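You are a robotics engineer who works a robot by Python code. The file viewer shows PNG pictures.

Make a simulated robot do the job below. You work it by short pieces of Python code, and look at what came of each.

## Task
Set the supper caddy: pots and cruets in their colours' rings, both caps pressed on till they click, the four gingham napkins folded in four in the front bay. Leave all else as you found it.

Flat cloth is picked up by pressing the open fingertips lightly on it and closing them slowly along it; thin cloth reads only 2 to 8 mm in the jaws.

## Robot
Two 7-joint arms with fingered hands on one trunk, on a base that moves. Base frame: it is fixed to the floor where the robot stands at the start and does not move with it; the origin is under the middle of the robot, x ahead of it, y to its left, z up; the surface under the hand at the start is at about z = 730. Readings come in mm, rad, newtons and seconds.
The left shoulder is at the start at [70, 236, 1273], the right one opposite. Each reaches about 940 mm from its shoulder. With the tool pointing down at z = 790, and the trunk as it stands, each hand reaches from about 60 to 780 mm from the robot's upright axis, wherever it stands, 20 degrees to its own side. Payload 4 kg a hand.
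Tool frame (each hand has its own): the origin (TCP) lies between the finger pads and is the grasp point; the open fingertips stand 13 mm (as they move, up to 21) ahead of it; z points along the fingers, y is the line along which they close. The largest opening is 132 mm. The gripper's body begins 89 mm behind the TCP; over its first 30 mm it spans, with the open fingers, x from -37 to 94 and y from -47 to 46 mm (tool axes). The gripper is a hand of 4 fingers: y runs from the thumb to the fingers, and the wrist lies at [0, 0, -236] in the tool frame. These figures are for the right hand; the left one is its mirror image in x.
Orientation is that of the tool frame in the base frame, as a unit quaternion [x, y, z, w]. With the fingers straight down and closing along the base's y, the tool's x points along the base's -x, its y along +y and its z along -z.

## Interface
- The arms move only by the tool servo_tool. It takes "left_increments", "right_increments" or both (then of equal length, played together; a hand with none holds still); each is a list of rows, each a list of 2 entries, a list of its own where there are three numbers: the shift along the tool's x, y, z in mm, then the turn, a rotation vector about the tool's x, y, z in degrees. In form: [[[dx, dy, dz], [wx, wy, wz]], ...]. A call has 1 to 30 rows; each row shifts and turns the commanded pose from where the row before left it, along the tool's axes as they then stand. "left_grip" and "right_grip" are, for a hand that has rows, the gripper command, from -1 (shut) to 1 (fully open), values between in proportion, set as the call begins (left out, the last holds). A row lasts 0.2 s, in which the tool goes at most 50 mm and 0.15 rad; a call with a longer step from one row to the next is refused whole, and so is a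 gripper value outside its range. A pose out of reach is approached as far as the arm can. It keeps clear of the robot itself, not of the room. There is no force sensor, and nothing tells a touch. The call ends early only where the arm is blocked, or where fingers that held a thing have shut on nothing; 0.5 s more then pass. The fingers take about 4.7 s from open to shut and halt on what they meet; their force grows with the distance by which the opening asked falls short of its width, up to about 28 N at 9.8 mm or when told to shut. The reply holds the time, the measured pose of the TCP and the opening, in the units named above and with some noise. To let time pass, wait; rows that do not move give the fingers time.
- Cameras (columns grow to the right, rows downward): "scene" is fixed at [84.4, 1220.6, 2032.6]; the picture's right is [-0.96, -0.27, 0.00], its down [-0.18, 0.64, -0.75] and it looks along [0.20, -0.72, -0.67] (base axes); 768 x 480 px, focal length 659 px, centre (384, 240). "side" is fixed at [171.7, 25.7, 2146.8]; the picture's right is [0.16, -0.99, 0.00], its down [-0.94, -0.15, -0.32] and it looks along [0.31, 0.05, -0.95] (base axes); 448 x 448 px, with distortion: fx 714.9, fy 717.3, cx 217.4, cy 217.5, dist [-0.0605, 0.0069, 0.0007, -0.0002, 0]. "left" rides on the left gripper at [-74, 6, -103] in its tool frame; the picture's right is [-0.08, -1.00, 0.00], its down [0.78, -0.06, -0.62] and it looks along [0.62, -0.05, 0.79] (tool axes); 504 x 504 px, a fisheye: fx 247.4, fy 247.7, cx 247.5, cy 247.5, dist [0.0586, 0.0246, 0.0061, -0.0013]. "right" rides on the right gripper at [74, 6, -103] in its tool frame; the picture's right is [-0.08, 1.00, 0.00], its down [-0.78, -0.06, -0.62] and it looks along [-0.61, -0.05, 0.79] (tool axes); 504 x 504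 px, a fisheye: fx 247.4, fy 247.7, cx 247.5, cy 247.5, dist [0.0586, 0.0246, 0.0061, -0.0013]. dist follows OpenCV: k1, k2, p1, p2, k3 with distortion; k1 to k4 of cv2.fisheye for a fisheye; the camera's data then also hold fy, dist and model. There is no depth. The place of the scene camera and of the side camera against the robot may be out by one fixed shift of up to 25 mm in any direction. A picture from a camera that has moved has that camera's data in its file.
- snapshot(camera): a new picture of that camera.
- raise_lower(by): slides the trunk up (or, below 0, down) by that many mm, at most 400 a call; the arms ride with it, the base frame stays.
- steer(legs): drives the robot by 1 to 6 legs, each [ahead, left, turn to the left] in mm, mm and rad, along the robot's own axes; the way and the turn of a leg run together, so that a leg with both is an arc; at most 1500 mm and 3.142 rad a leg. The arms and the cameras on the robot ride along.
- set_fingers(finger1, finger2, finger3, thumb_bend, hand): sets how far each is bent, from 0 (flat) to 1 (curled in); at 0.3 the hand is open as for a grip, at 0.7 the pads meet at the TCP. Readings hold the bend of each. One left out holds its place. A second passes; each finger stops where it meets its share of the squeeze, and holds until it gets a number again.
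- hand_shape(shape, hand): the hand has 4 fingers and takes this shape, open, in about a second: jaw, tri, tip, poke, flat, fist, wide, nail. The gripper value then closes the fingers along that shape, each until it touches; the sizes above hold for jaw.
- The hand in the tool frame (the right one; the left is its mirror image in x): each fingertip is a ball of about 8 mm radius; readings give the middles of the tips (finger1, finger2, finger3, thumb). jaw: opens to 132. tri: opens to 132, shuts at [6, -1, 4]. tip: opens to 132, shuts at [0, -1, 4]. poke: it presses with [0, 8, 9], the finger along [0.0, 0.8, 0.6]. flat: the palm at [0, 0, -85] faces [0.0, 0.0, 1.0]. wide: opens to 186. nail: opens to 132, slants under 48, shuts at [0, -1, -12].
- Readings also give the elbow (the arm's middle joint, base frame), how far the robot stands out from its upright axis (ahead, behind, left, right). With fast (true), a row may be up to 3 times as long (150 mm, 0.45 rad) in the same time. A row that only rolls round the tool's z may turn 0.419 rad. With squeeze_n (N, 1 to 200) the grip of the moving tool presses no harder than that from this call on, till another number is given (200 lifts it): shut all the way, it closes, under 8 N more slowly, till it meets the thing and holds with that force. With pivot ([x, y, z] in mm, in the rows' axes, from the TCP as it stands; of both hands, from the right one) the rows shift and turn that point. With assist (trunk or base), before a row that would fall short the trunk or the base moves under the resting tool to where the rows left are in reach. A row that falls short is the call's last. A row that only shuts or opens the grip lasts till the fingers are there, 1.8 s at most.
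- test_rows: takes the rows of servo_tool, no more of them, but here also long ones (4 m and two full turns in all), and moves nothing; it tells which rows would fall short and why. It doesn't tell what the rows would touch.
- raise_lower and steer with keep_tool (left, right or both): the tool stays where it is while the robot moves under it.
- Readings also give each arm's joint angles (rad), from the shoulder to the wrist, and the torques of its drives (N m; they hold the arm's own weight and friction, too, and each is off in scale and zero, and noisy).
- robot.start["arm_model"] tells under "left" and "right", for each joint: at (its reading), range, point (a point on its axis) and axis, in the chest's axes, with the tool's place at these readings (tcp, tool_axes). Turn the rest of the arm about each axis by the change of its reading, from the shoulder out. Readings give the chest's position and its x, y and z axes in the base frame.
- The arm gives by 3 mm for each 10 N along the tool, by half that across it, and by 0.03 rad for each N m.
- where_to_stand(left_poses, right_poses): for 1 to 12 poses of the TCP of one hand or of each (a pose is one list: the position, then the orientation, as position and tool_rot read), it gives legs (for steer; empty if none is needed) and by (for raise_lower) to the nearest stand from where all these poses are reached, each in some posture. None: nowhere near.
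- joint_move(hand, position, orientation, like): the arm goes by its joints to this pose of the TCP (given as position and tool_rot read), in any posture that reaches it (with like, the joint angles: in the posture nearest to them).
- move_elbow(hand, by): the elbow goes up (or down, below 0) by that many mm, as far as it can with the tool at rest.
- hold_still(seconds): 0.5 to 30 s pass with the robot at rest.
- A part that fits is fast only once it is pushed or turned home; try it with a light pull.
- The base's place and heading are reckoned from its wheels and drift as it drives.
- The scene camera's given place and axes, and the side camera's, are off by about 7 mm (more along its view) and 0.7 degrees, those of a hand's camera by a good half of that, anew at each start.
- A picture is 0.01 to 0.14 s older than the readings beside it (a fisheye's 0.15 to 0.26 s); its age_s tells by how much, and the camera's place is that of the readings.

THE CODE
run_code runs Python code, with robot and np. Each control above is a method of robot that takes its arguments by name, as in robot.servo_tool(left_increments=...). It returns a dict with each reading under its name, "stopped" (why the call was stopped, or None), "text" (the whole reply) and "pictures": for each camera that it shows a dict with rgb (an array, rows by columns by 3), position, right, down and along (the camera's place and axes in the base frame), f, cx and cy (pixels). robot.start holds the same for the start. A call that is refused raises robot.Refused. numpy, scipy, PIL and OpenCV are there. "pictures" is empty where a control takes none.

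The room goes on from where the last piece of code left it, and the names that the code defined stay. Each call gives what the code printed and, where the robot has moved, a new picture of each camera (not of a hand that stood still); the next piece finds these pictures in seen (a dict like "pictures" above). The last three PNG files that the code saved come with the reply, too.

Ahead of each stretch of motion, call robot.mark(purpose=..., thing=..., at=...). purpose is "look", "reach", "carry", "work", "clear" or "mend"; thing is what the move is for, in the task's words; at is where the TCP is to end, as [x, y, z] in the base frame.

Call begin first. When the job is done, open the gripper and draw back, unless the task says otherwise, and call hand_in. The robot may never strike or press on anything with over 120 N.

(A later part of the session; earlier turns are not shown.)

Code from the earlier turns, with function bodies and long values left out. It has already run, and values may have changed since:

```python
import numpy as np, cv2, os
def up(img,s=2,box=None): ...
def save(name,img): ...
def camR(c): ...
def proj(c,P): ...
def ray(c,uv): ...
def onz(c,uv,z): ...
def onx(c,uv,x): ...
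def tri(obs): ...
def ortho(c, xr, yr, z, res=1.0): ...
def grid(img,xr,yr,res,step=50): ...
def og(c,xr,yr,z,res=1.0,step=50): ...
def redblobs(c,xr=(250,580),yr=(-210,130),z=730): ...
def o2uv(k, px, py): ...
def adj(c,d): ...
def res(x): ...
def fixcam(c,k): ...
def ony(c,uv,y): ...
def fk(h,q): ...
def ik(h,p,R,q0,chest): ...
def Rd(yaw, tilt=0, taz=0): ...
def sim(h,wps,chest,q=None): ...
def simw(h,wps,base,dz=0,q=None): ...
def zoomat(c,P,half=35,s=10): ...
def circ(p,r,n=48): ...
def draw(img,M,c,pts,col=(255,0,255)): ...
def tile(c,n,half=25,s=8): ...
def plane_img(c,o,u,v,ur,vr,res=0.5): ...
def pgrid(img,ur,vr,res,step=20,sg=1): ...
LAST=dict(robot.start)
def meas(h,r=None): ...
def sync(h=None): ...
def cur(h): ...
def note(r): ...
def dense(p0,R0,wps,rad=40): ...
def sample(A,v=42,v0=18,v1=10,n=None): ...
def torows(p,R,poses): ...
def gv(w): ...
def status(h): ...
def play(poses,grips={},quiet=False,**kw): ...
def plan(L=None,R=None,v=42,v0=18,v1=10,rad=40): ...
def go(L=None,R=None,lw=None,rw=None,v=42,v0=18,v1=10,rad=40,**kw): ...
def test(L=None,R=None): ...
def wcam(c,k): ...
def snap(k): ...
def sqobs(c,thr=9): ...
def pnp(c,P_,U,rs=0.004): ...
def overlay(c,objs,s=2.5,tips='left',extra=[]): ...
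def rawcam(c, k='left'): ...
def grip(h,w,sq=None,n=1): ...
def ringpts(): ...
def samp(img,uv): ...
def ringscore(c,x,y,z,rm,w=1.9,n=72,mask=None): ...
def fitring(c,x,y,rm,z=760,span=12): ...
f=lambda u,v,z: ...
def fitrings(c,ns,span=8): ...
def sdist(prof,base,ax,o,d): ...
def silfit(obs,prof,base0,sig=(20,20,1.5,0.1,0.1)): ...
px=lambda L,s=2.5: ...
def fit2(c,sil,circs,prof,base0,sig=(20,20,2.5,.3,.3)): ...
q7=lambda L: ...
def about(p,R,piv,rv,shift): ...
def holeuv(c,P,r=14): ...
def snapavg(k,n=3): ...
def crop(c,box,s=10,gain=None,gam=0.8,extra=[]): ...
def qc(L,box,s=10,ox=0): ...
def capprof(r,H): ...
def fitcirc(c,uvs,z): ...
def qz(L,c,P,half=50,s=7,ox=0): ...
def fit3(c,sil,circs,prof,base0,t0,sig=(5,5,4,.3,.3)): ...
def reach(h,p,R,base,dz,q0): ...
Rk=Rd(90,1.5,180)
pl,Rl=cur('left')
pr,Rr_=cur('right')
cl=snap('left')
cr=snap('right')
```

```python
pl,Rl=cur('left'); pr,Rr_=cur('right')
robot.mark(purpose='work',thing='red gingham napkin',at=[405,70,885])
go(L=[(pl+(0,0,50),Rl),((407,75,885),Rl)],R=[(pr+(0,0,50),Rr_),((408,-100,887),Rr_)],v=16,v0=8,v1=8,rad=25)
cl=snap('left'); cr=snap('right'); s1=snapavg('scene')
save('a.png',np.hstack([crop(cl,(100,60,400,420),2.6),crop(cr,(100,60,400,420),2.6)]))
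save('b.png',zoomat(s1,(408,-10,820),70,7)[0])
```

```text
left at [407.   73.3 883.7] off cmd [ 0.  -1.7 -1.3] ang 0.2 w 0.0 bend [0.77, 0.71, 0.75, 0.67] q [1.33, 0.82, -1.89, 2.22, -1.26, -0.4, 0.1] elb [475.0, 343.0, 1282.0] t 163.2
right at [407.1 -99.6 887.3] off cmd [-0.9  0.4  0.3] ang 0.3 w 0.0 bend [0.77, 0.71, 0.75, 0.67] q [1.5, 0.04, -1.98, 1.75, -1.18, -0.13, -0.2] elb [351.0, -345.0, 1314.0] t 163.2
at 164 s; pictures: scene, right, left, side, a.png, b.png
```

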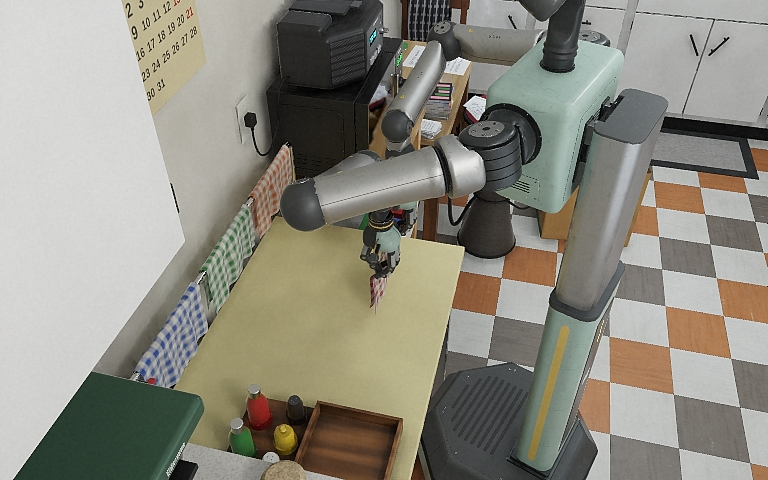

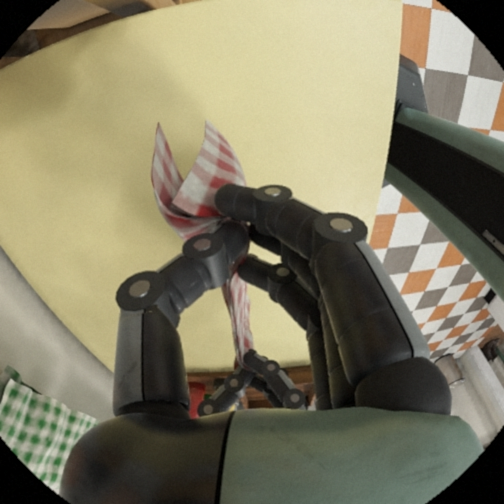

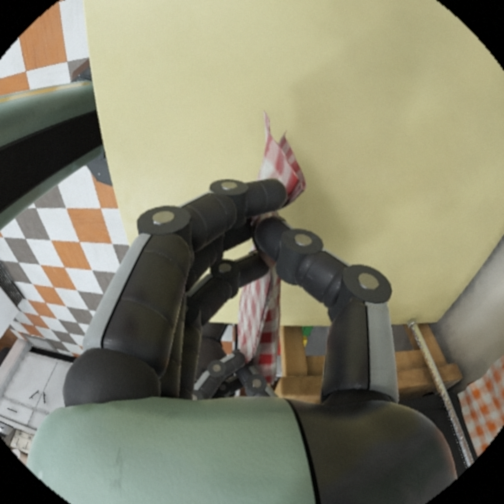

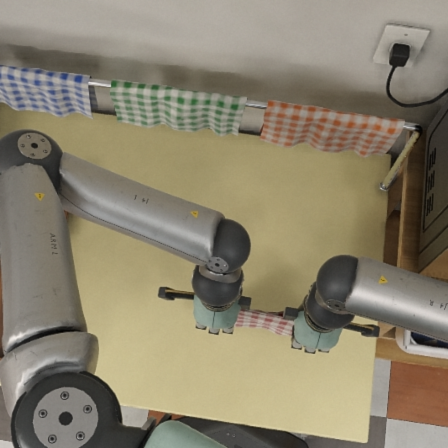

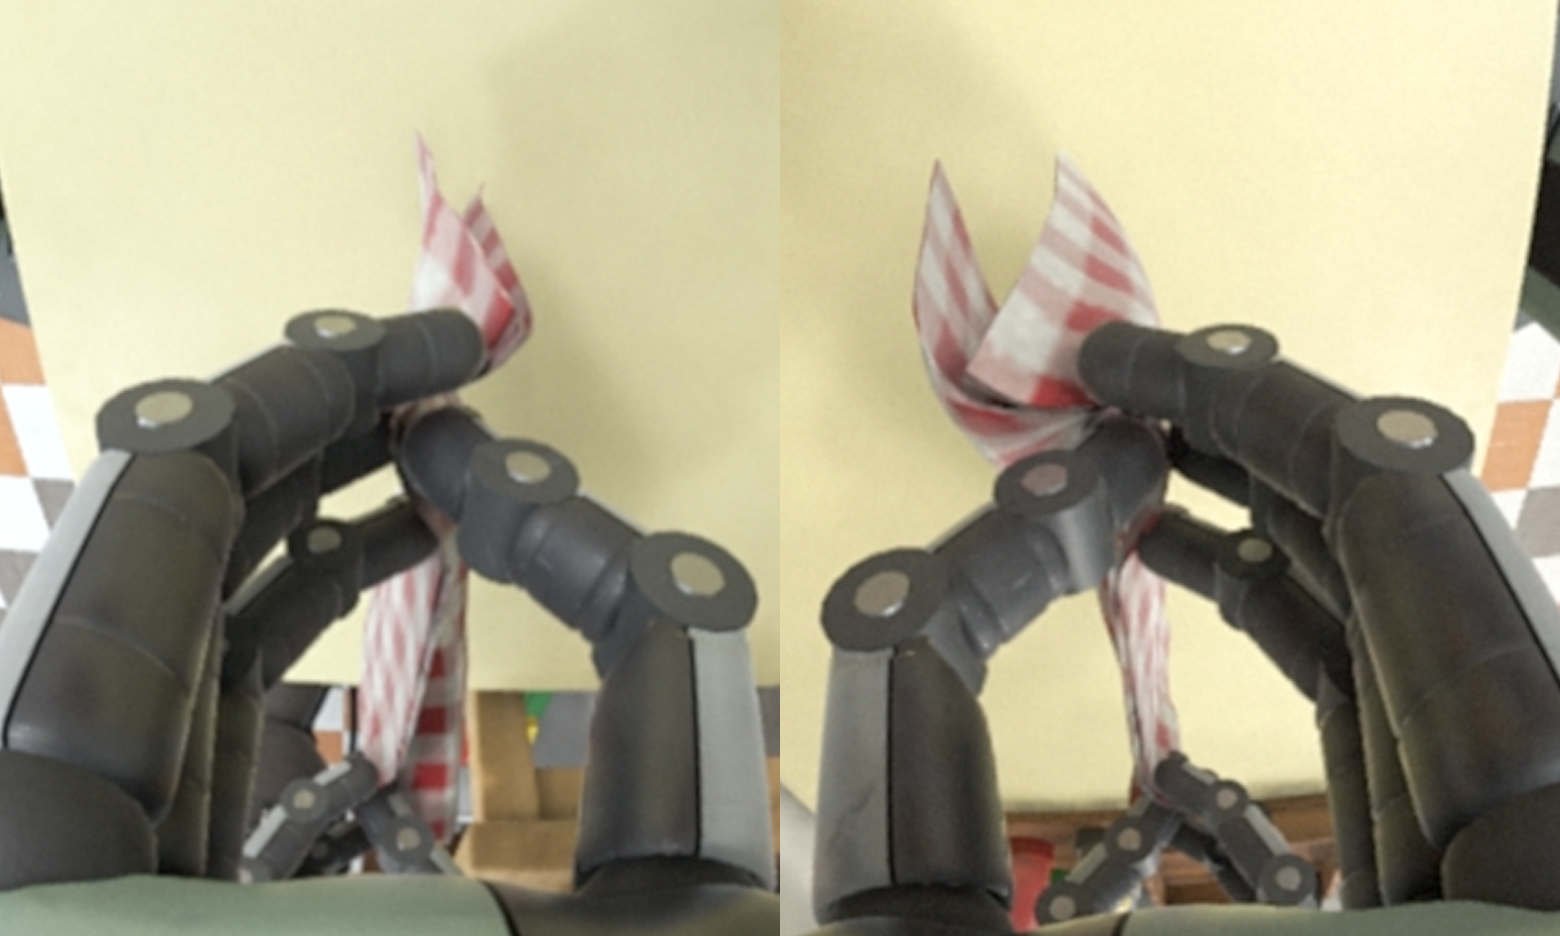

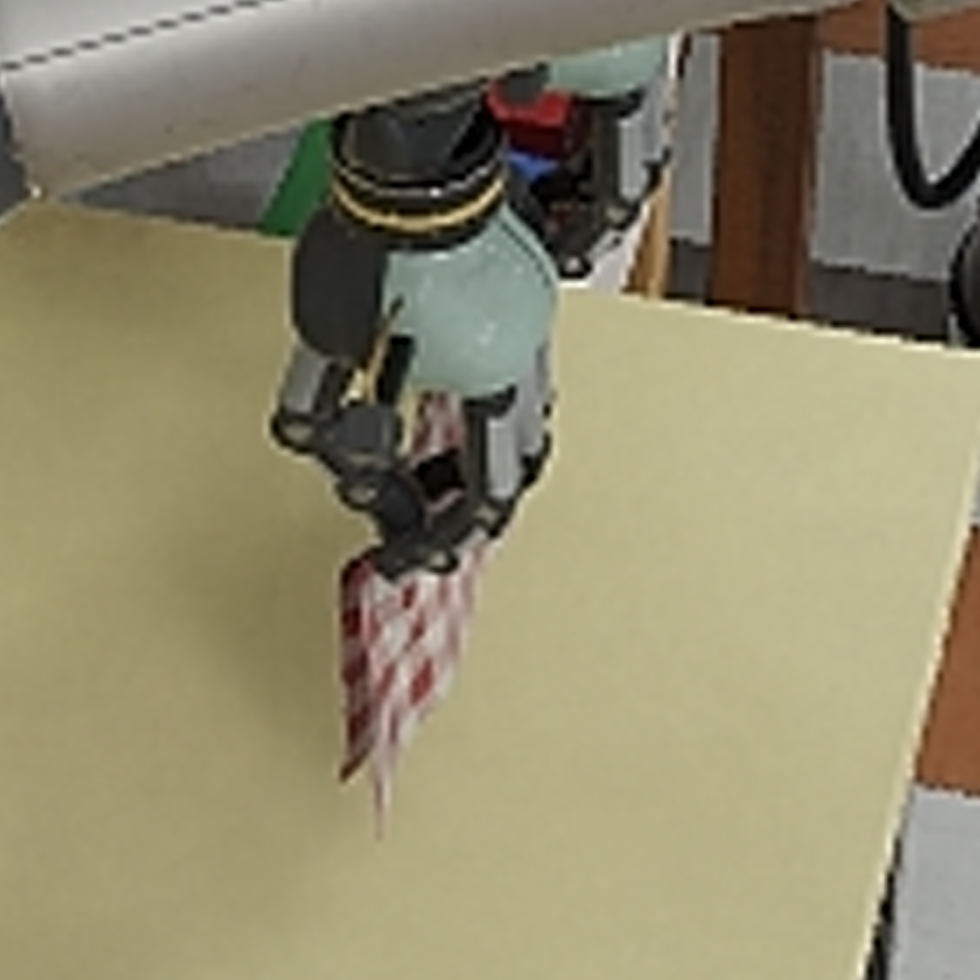

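```python
cl=snap('left'); cr=snap('right'); s1=snapavg('scene'); d1=snapavg('side')
def zs(c,P,half,s,L): 
    uv=proj(c,P)[0]; return [uv-half+np.array(a)/s for a in L]
a=zs(s1,(408,-10,820),70,7,[(380,838),(343,780)]); b=qc([(418,130),(483,185)],(100,60),2.6)
for i in range(2): print(tri([(s1,a[i]),(cl,b[i])]))
save('a.png',np.hstack([crop(cl,(200,80,330,420),3.5),crop(cr,(130,80,300,420),3.5)]))
save('b.png',zoomat(d1,(408,-10,850),70,7)[0])
```

```text
(array([413.5, 119.2, 758.8]), [np.float64(2.131596155021572), np.float64(2.13159615502163)])
(array([434.3, 103.7, 768.3]), [np.float64(0.08136969753948192), np.float64(0.0813696975394699)])
at 164 s; pictures: a.png, b.png
```

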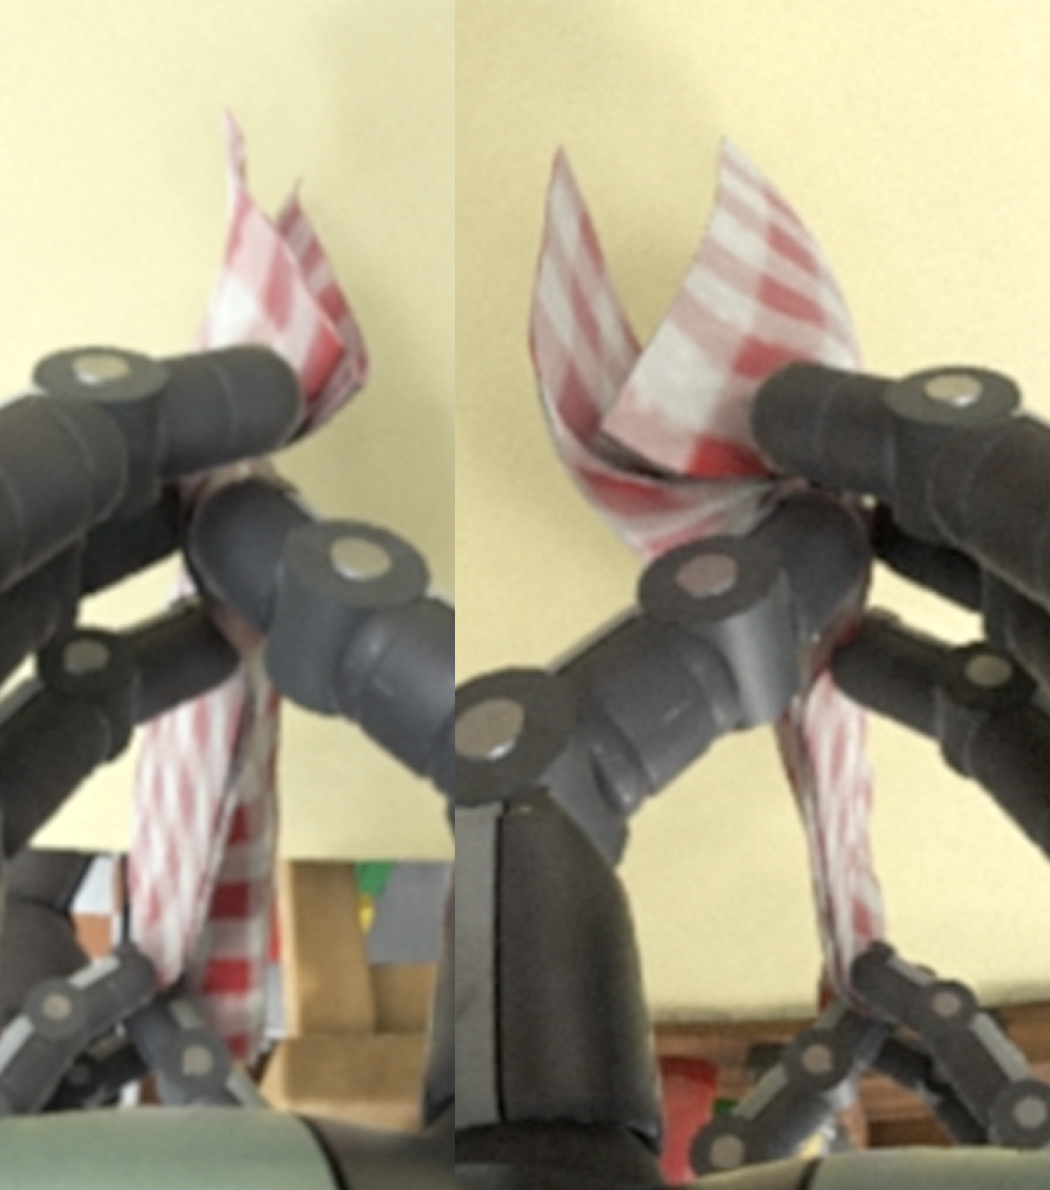

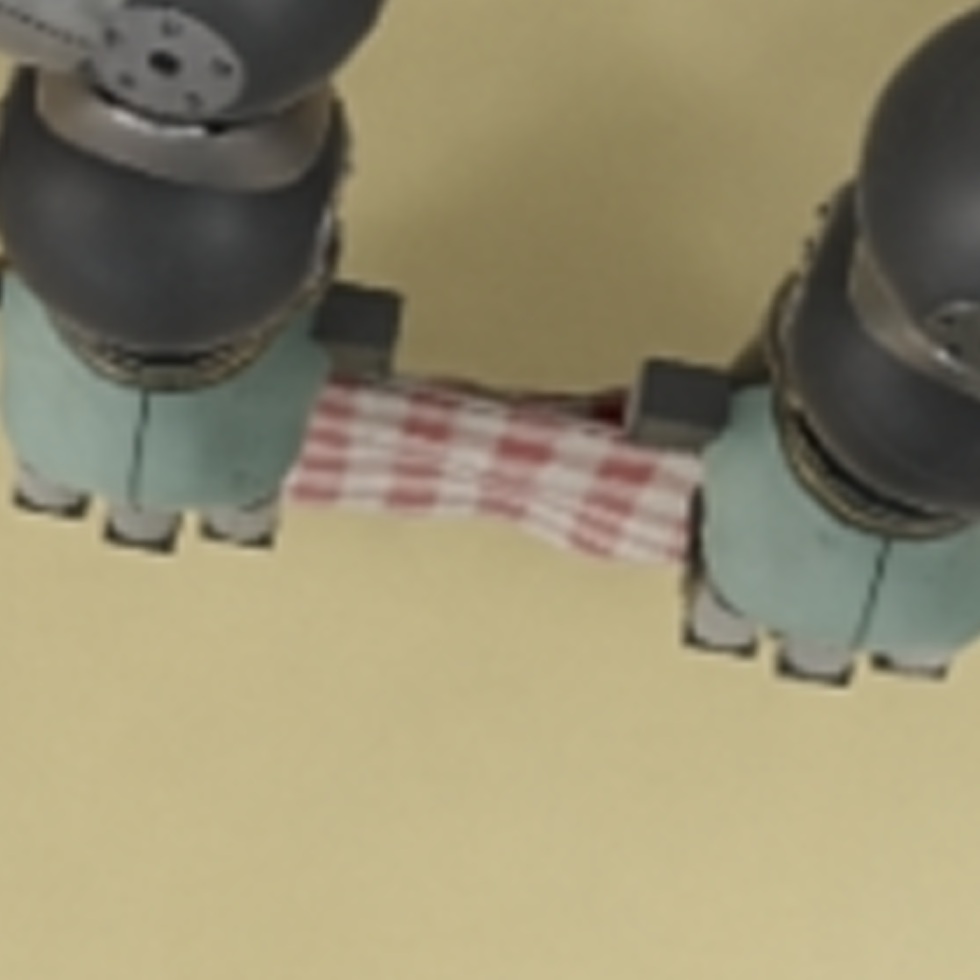

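```python
def two(pts,yl,yr,dzr=1.5,dxr=1.0):
    L=[((x,yl,z),Rd(90,t,0)) for x,z,t in pts]; R=[((x+dxr,yr,z+dzr),Rd(90,t,0)) for x,z,t in pts]; return L,R
pts=[(480,872,0),(452,846,4),(402,808,12),(352,770,18),(318,751,20)]
Lw,Rw_=two(pts,75,-100.5)
test(L=Lw,R=Rw_)
```

```text
every row is in reach
left fingertips at the last pose, as now bent (base frame): [[323.0, 104.0, 750.0], [313.0, 81.0, 741.0], [322.0, 58.0, 748.0], [327.0, 81.0, 751.0]]
right fingertips at the last pose, as now bent (base frame): [[324.0, -118.0, 755.0], [313.0, -95.0, 743.0], [320.0, -72.0, 750.0], [328.0, -95.0, 753.0]]
at 164 s; pictures: scene, side
```

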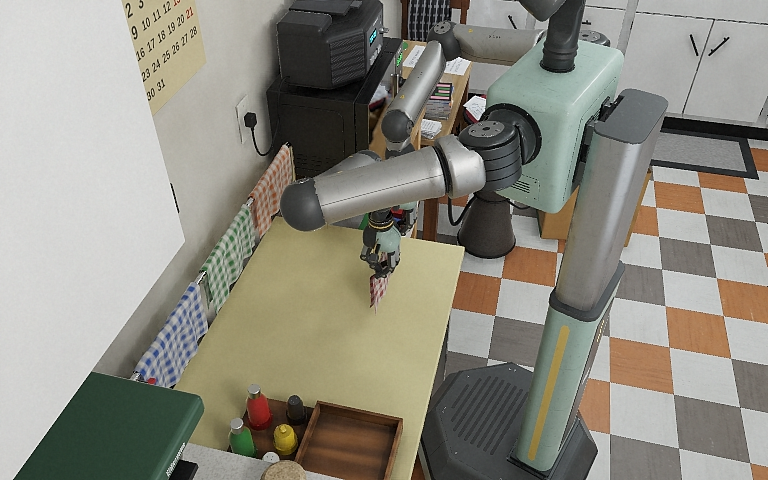

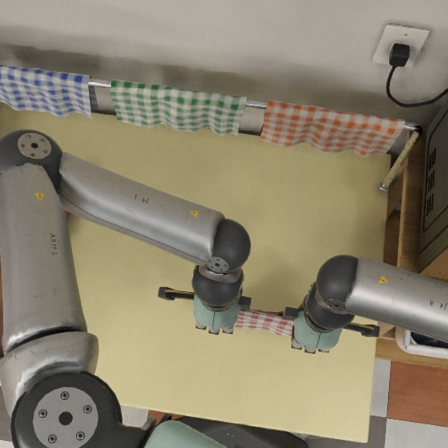

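```python
robot.mark(purpose='work',thing='red gingham napkin',at=[316,82,750])
go(L=Lw,R=Rw_,v=20,v0=10,v1=8,rad=20)
cl=snap('left'); cr=snap('right'); s1=snapavg('scene'); d1=snapavg('side')
save('a.png',np.hstack([crop(cl,(150,100,504,420),2.3),crop(cr,(0,100,354,420),2.3)]))
save('b.png',og(d1,(250,520),(-190,170),730,0.4))
```

```text
left at [317.9  73.3 750.4] off cmd [-0.1 -1.7 -0.6] ang 0.4 w 0.0 bend [0.77, 0.71, 0.75, 0.67] q [0.86, 0.55, -2.09, 2.05, -1.12, -1.28, 0.26] elb [429.0, 276.0, 1139.0] t 167.6
right at [ 318.3 -100.7  753.3] off cmd [-0.7 -0.2  0.8] ang 0.6 w 0.0 bend [0.77, 0.71, 0.75, 0.67] q [1.11, 0.09, -2.24, 1.85, -0.89, -0.98, -0.23] elb [304.0, -350.0, 1180.0] t 167.6
at 168 s; pictures: scene, right, left, side, a.png, b.png
```

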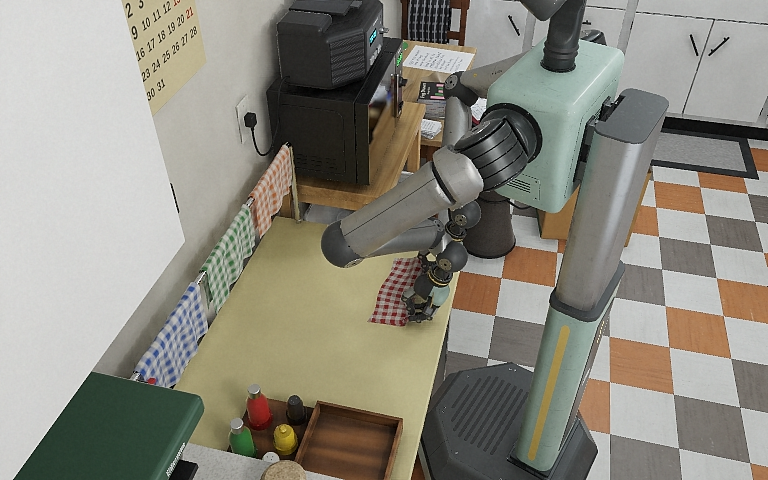

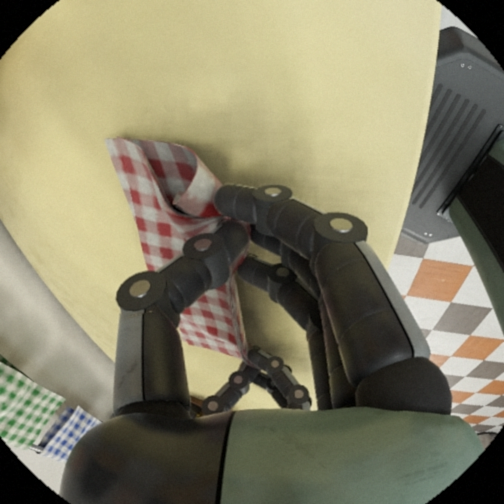

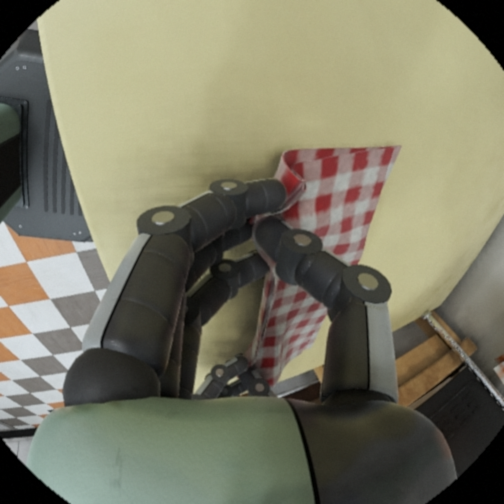

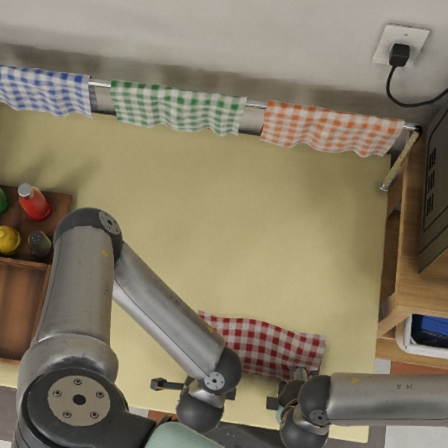

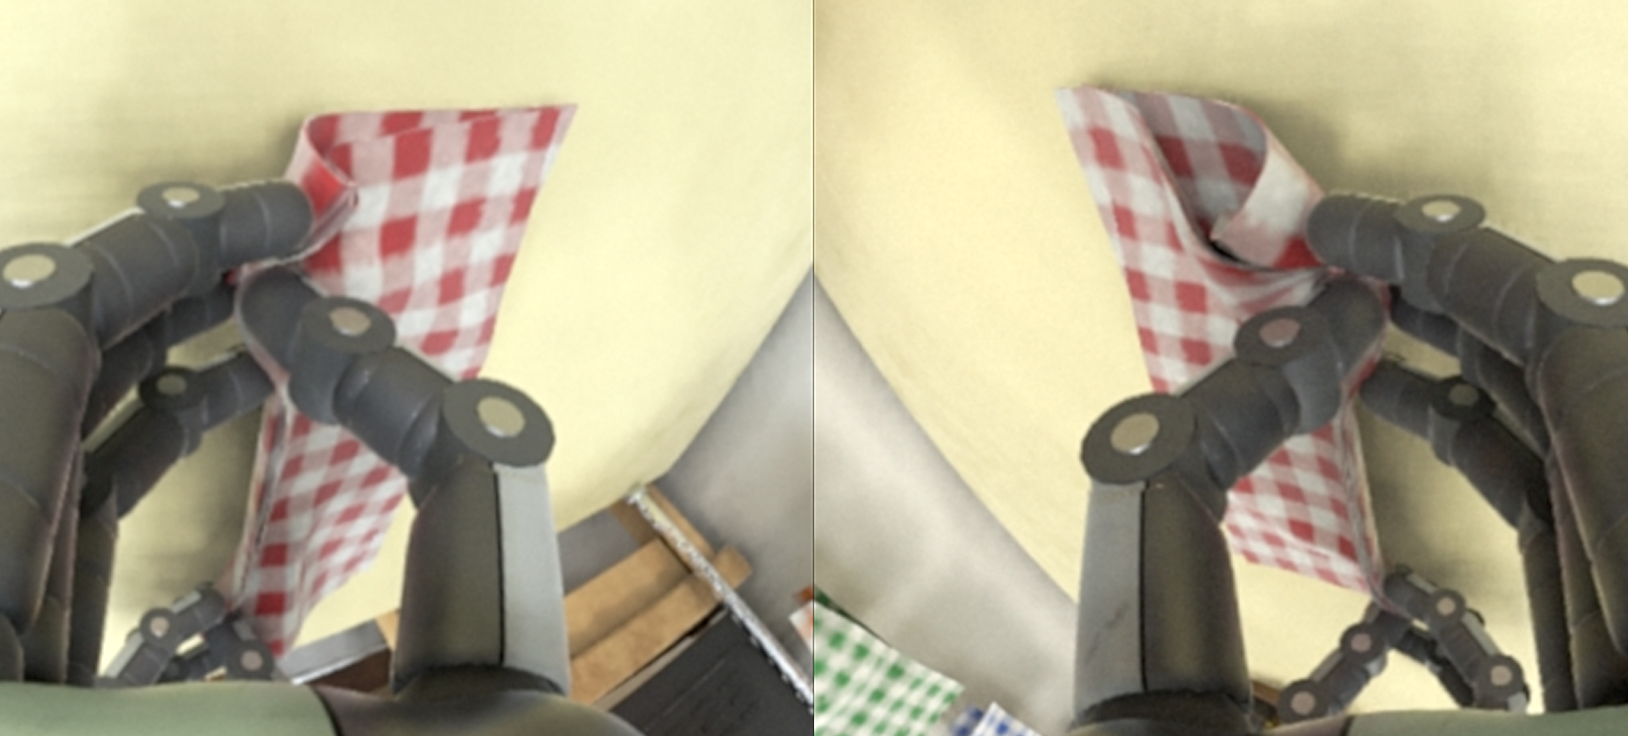

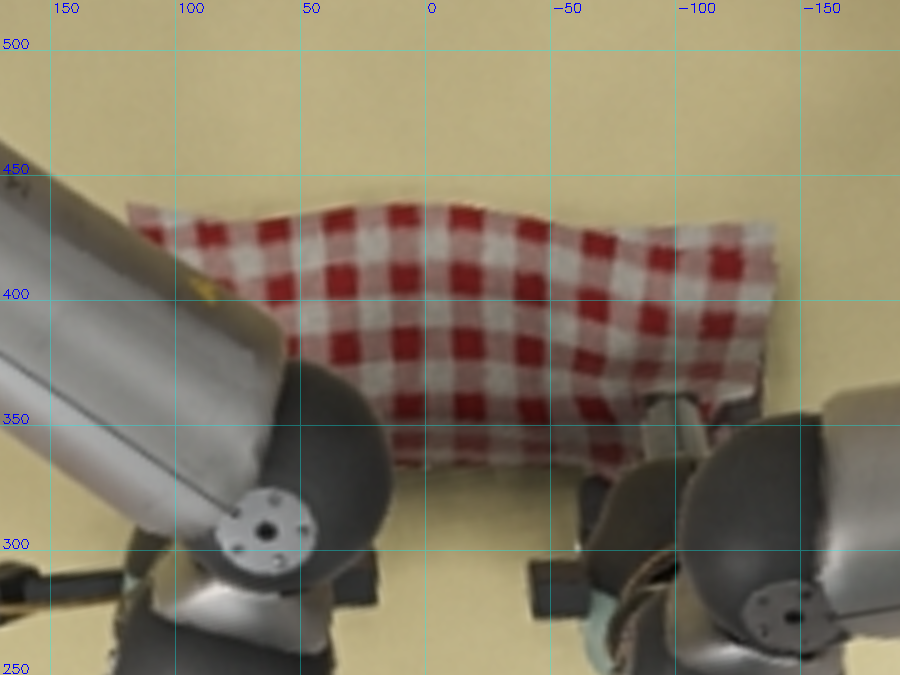

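```python
robot.mark(purpose='clear',thing='red gingham napkin',at=[300,82,790])
pl,Rl=cur('left'); pr,Rr_=cur('right')
play({'left':[(pl+(-i*0.8,0,i*0.9),Rl) for i in range(1,9)],'right':[(pr+(-i*0.8,0,i*0.9),Rr_) for i in range(1,9)]},{'left':gv(36),'right':gv(36)})
cl=snap('left'); cr=snap('right'); d1=snapavg('side')
save('a.png',np.hstack([crop(cl,(150,100,504,420),2.3),crop(cr,(0,100,354,420),2.3)]))
save('b.png',og(d1,(250,520),(-190,170),730,0.4))
```

```text
left at [312.3  74.8 756.7] off cmd [ 0.7 -0.2 -1.5] ang 0.4 w 36.0 bend [0.59, 0.59, 0.59, 0.59] q [0.8, 0.56, -2.02, 2.07, -1.24, -1.31, 0.31] elb [418.0, 283.0, 1129.0] t 169.4
right at [ 311.8 -102.2  759.9] off cmd [-0.8 -1.7  0.2] ang 0.4 w 35.2 bend [0.59, 0.59, 0.59, 0.6] q [1.1, 0.1, -2.23, 1.88, -0.94, -1.0, -0.2] elb [302.0, -353.0, 1179.0] t 169.4
at 169 s; pictures: scene, right, left, side, a.png, b.png
```

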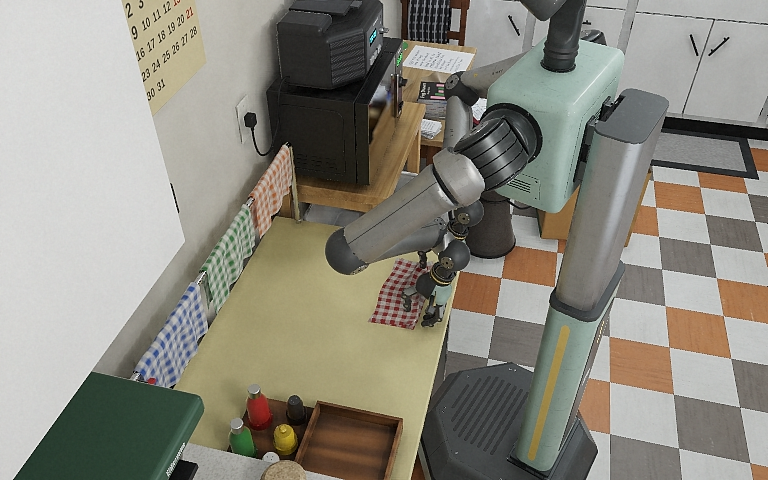

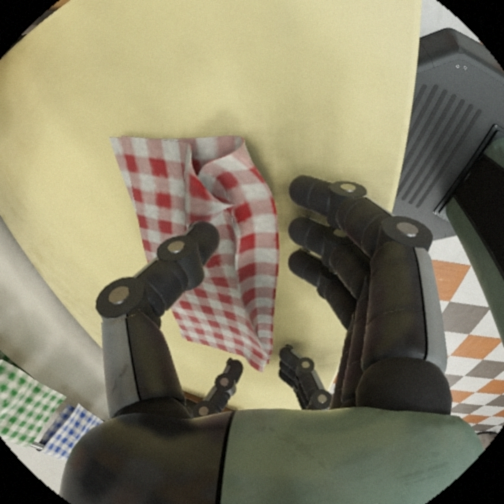

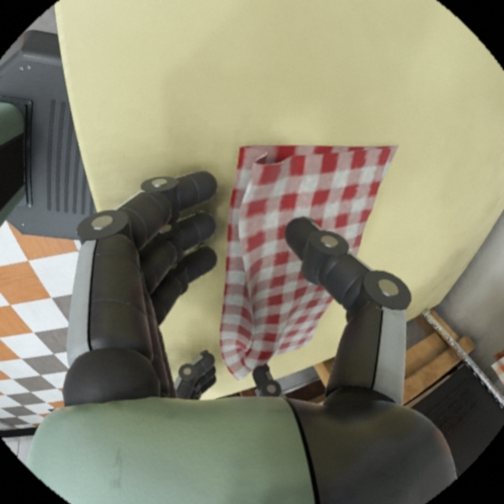

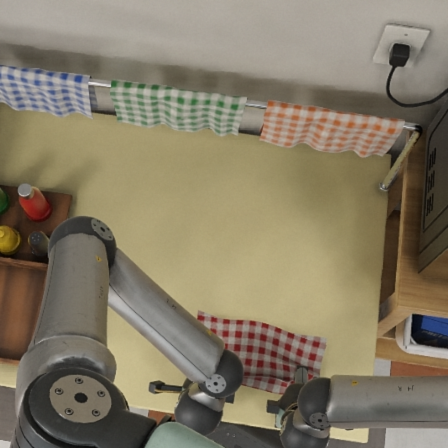

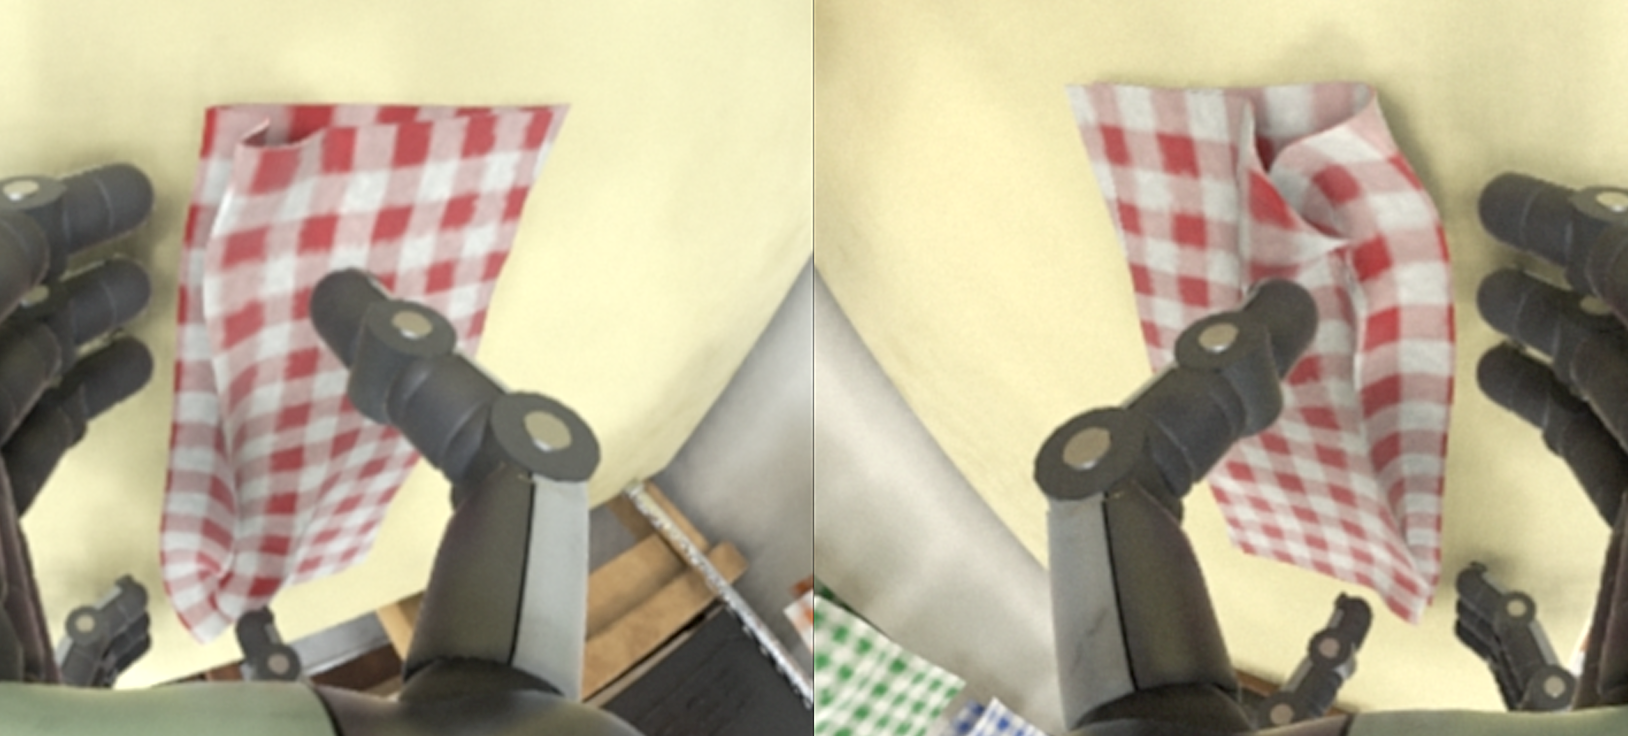

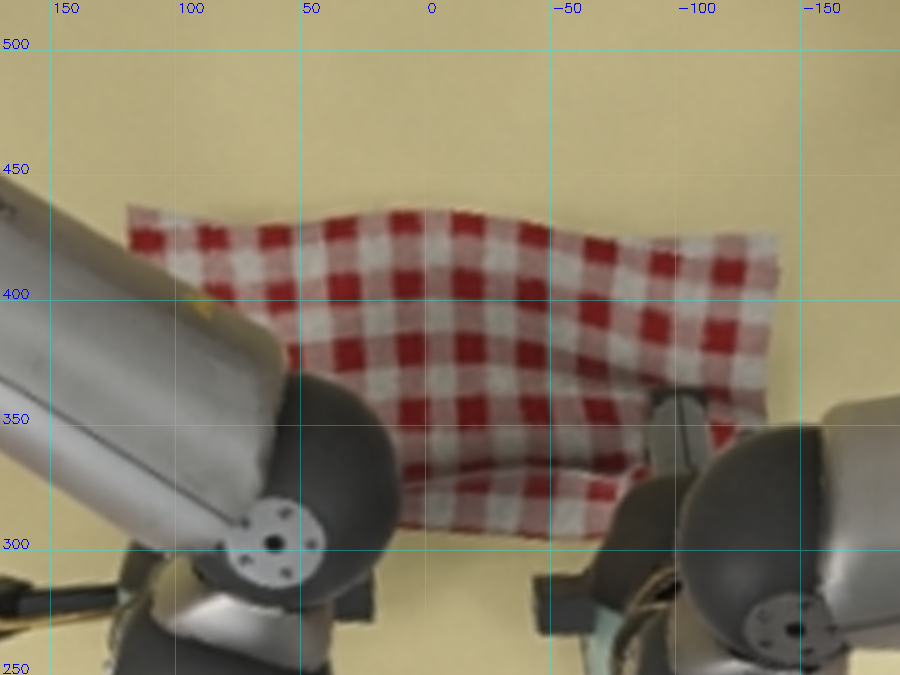

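```python
cl=snapavg('left'); cr=snapavg('right'); s1=snapavg('scene')
save('a.png',np.hstack([crop(cl,(205,125,345,395),5),crop(cr,(150,115,300,385),5)]))
save('b.png',zoomat(s1,(370,-10,740),50,10)[0])
print(cl['position'],cr['position'])
```

```text
[271.5 145.3 852.7] [ 270.9 -175.5  855.1]
at 169 s; pictures: a.png, b.png
```

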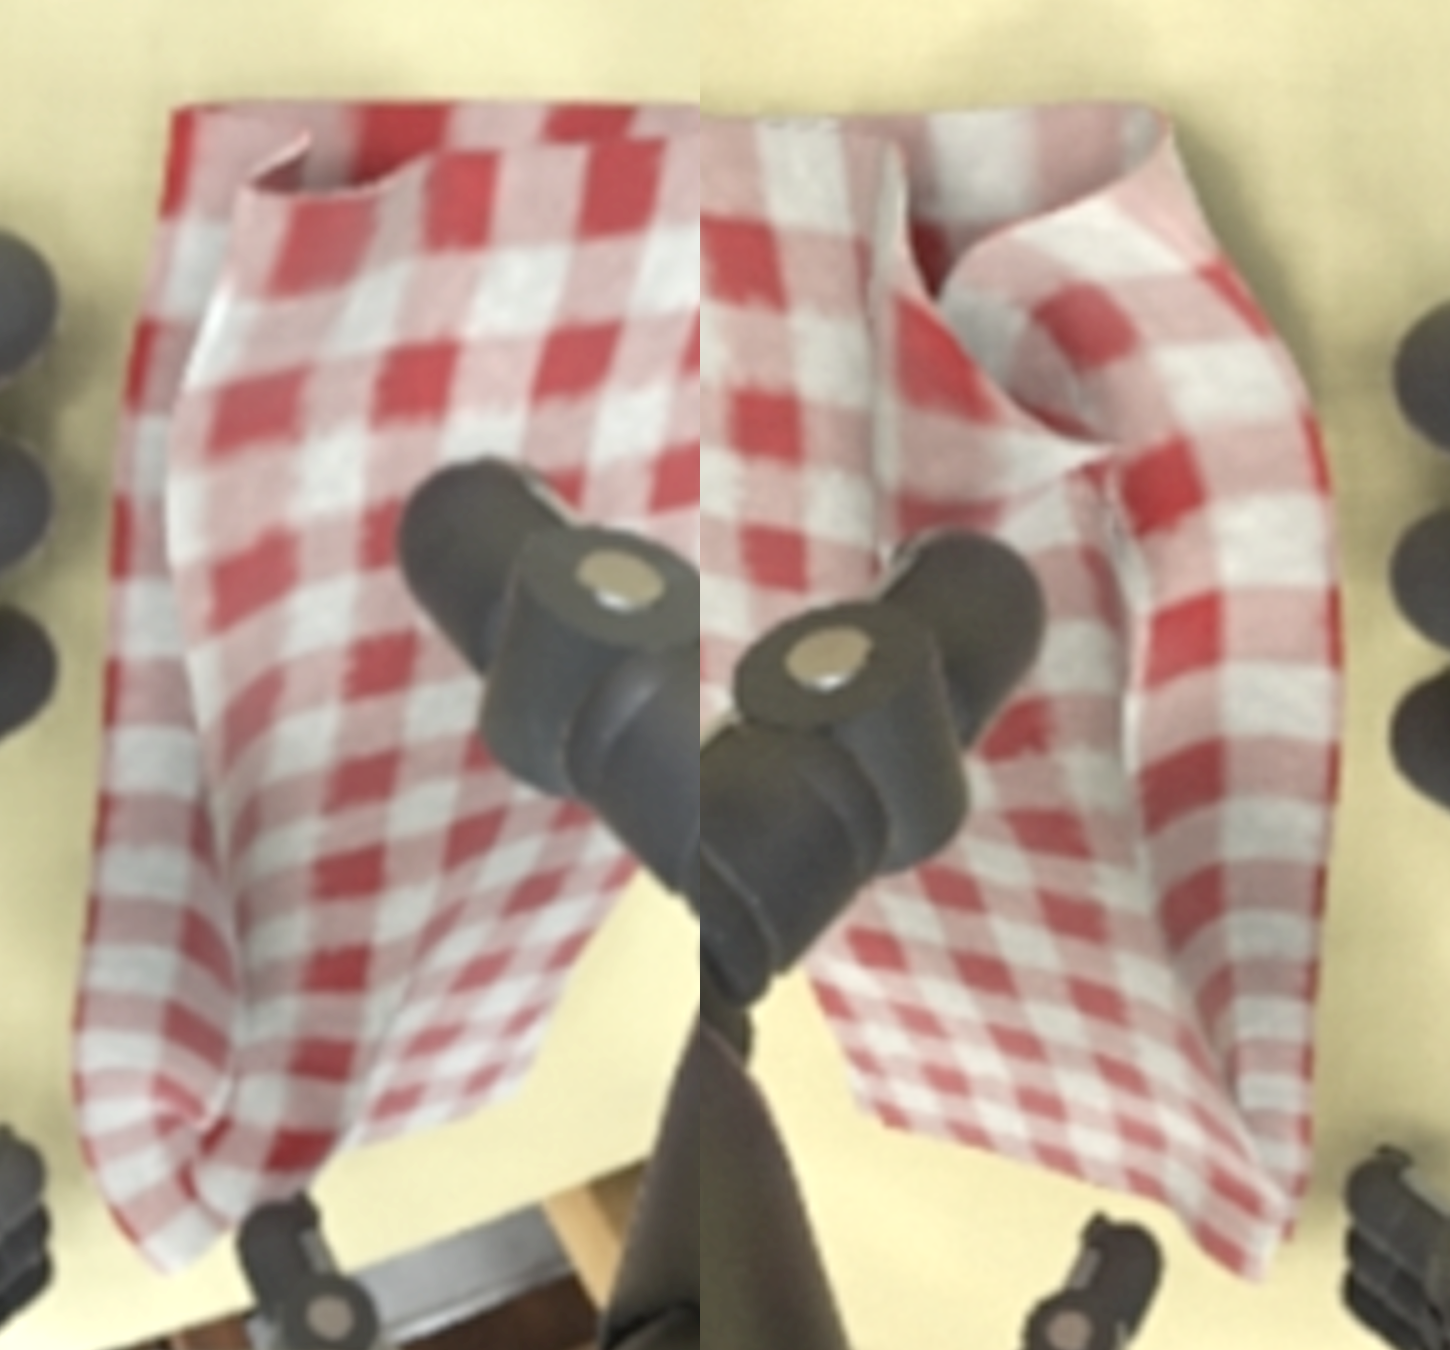

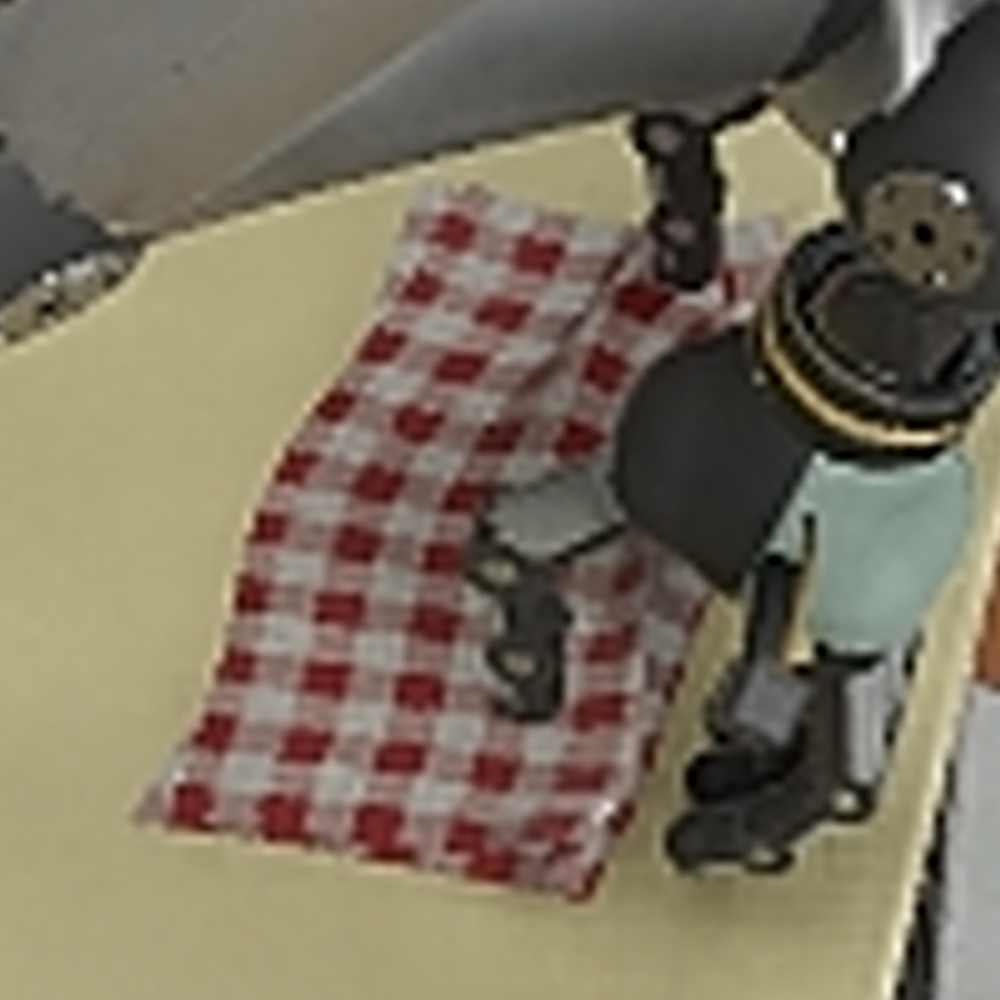

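```python
pl,Rl=cur('left'); pr,Rr_=cur('right')
Rs2=Rd(177,1.5,267)
robot.mark(purpose='reach',thing='red gingham napkin',at=[366,-4,742])
Lw=[(pl+(-5,0,40),Rl),((350,25,815),Rd(140,6,0)),((368,-11,800),Rs2),((368,-11,785),Rs2)]
Rw_=[(pr+(-5,-10,60),Rr_),((400,-170,930),Rd(90,20,0)),((450,-175,1010),Rd(90,25,0))]
test(L=Lw,R=Rw_)
go(L=Lw,R=Rw_,rad=25,v=34)
cl=snapavg('left'); d1=snapavg('side'); cr=snapavg('right')
save('a.png',og(cl,(270,480),(-170,150),731,0.3,20))
```

```text
every row is in reach
left fingertips at the last pose, as now bent (base frame): [[342.0, -29.0, 778.0], [365.0, -30.0, 778.0], [388.0, -32.0, 778.0], [368.0, 22.0, 779.0]]
right fingertips at the last pose, as now bent (base frame): [[425.0, -192.0, 994.0], [425.0, -169.0, 994.0], [425.0, -146.0, 994.0], [473.0, -169.0, 1017.0]]
left at [368.4 -11.6 783.9] off cmd [ 0.4 -0.6 -1.1] ang 0.6 w 36.0 bend [0.59, 0.59, 0.59, 0.59] q [-0.32, -0.02, -0.21, 1.97, -0.62, -1.68, -0.5] elb [86.0, 209.0, 1014.0] t 174.5
right at [ 448.5 -176.2 1010.6] off cmd [-1.5 -1.2  0.6] ang 0.1 w 35.2 bend [0.59, 0.59, 0.59, 0.6] q [1.71, 0.33, -1.91, 2.21, -1.24, -0.5, -0.05] elb [310.0, -436.0, 1391.0] t 174.5
at 175 s; pictures: scene, right, left, side, a.png
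```

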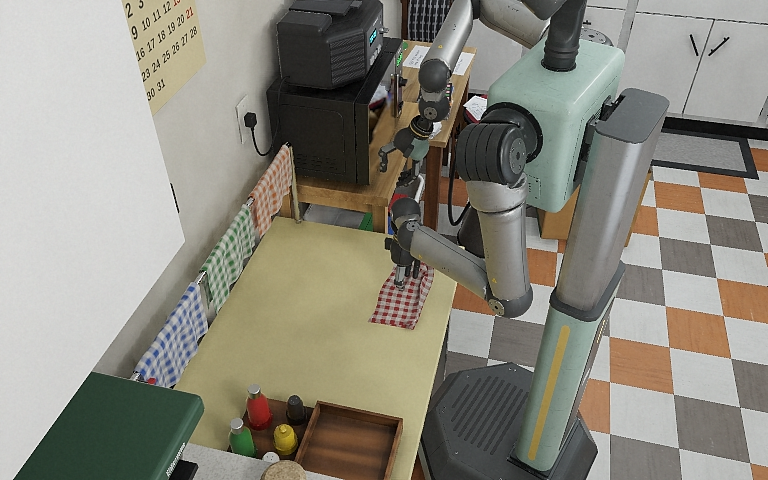

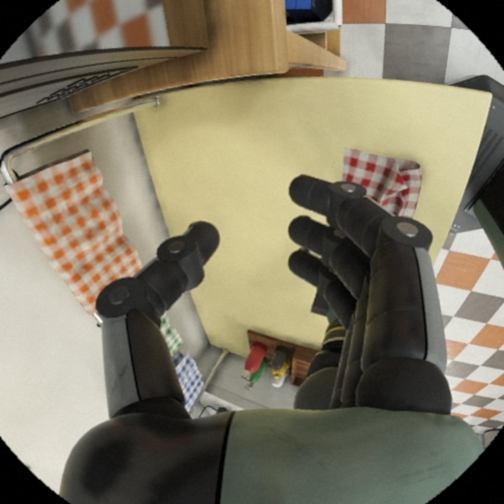

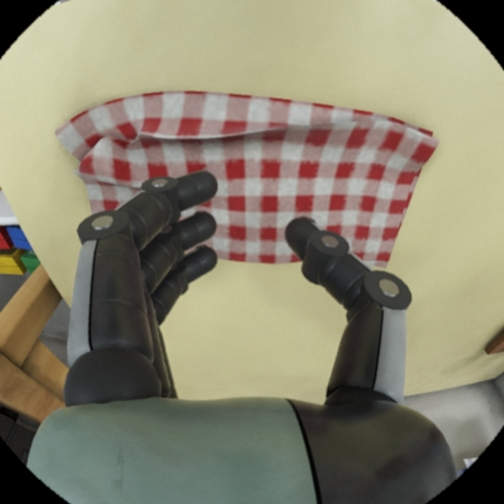

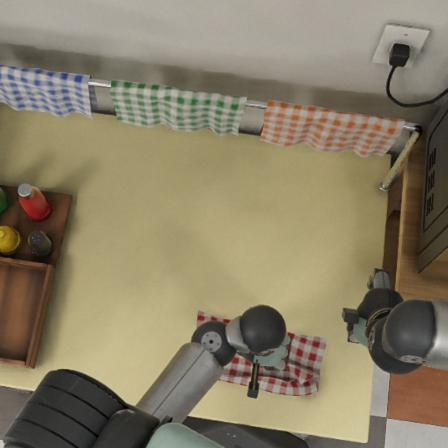

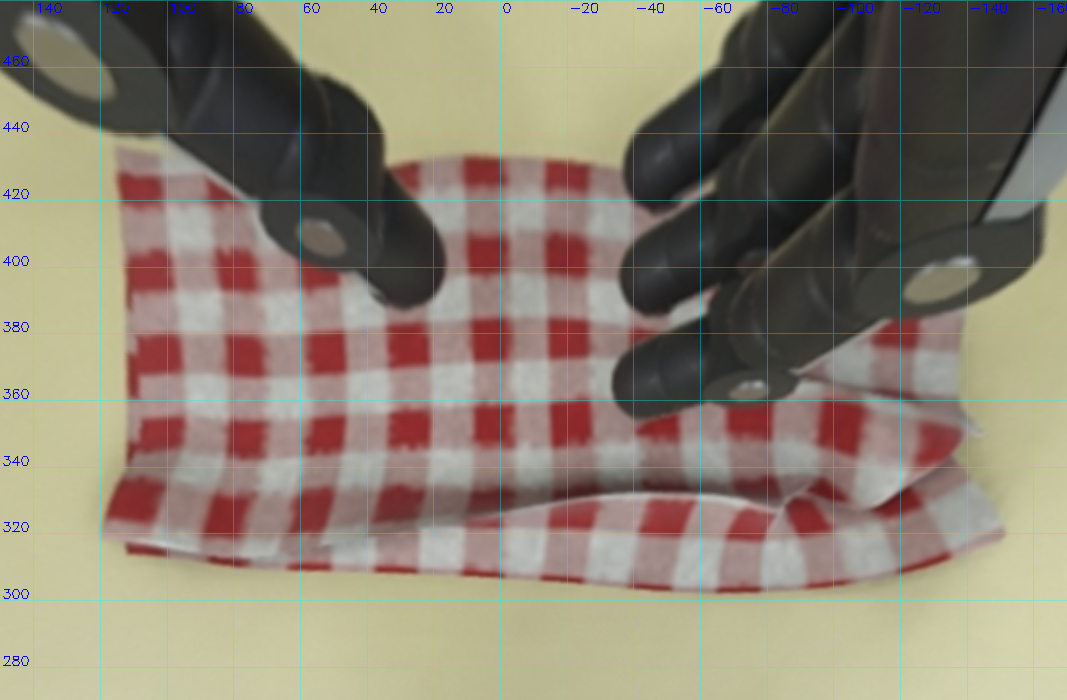

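```python
gs2=np.array([371,-14.5,741.])
test(L=[(gs2,Rs2),(gs2+(0,0,60),Rs2),((368,150,885),Rd(180)),((368,380,885),Rd(180)),((368,500,830),Rd(180)),((368,560,766),Rd(180))])
go(L=[(gs2,Rs2)],v=14,v0=12,v1=4)
print(LAST['left_fingertips'])
robot.mark(purpose='work',thing='red gingham napkin',at=[368,-8,742])
p,R=cur('left'); dz=meas('left')[0][2]-p[2]
adjz=float(np.clip(dz-2.2,-2,3))
r=play({'left':[(p+(0,0,adjz),R)]*8},{'left':gv(1)},squeeze_n=20); print(LAST['left_fingertips'])
cl=snap('left'); save('a.png',crop(cl,(30,60,470,330),3.5))
```

```text
every row is in reach
left fingertips at the last pose, as now bent (base frame): [[342.0, 540.0, 760.0], [365.0, 540.0, 760.0], [388.0, 540.0, 760.0], [365.0, 593.0, 762.0]]
left at [372.  -15.5 744.2] off cmd [ 1.  -1.   3.2] ang 0.4 w 36.8 bend [0.59, 0.59, 0.59, 0.59] q [-0.26, 0.07, -0.29, 1.84, -0.59, -1.56, -0.42] elb [112.0, 231.0, 1011.0] t 175.7
[[-23.2, 25.7, 5.3], [0.3, 26.9, 5.1], [21.7, 25.9, 5.1], [0.2, -27.6, 3.3]]
left at [372.2 -16.  744.4] off cmd [ 1.2 -1.5  2.4] ang 0.2 w 0.0 bend [0.74, 0.71, 0.75, 0.68] q [-0.27, 0.06, -0.28, 1.85, -0.59, -1.55, -0.42] elb [110.0, 230.0, 1011.0] t 179.3
[[-22.5, -1.0, 3.2], [0.4, 5.3, 4.9], [23.5, -5.1, 2.7], [-0.2, -11.9, 3.0]]
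at 179 s; pictures: scene, left, side, a.png
```

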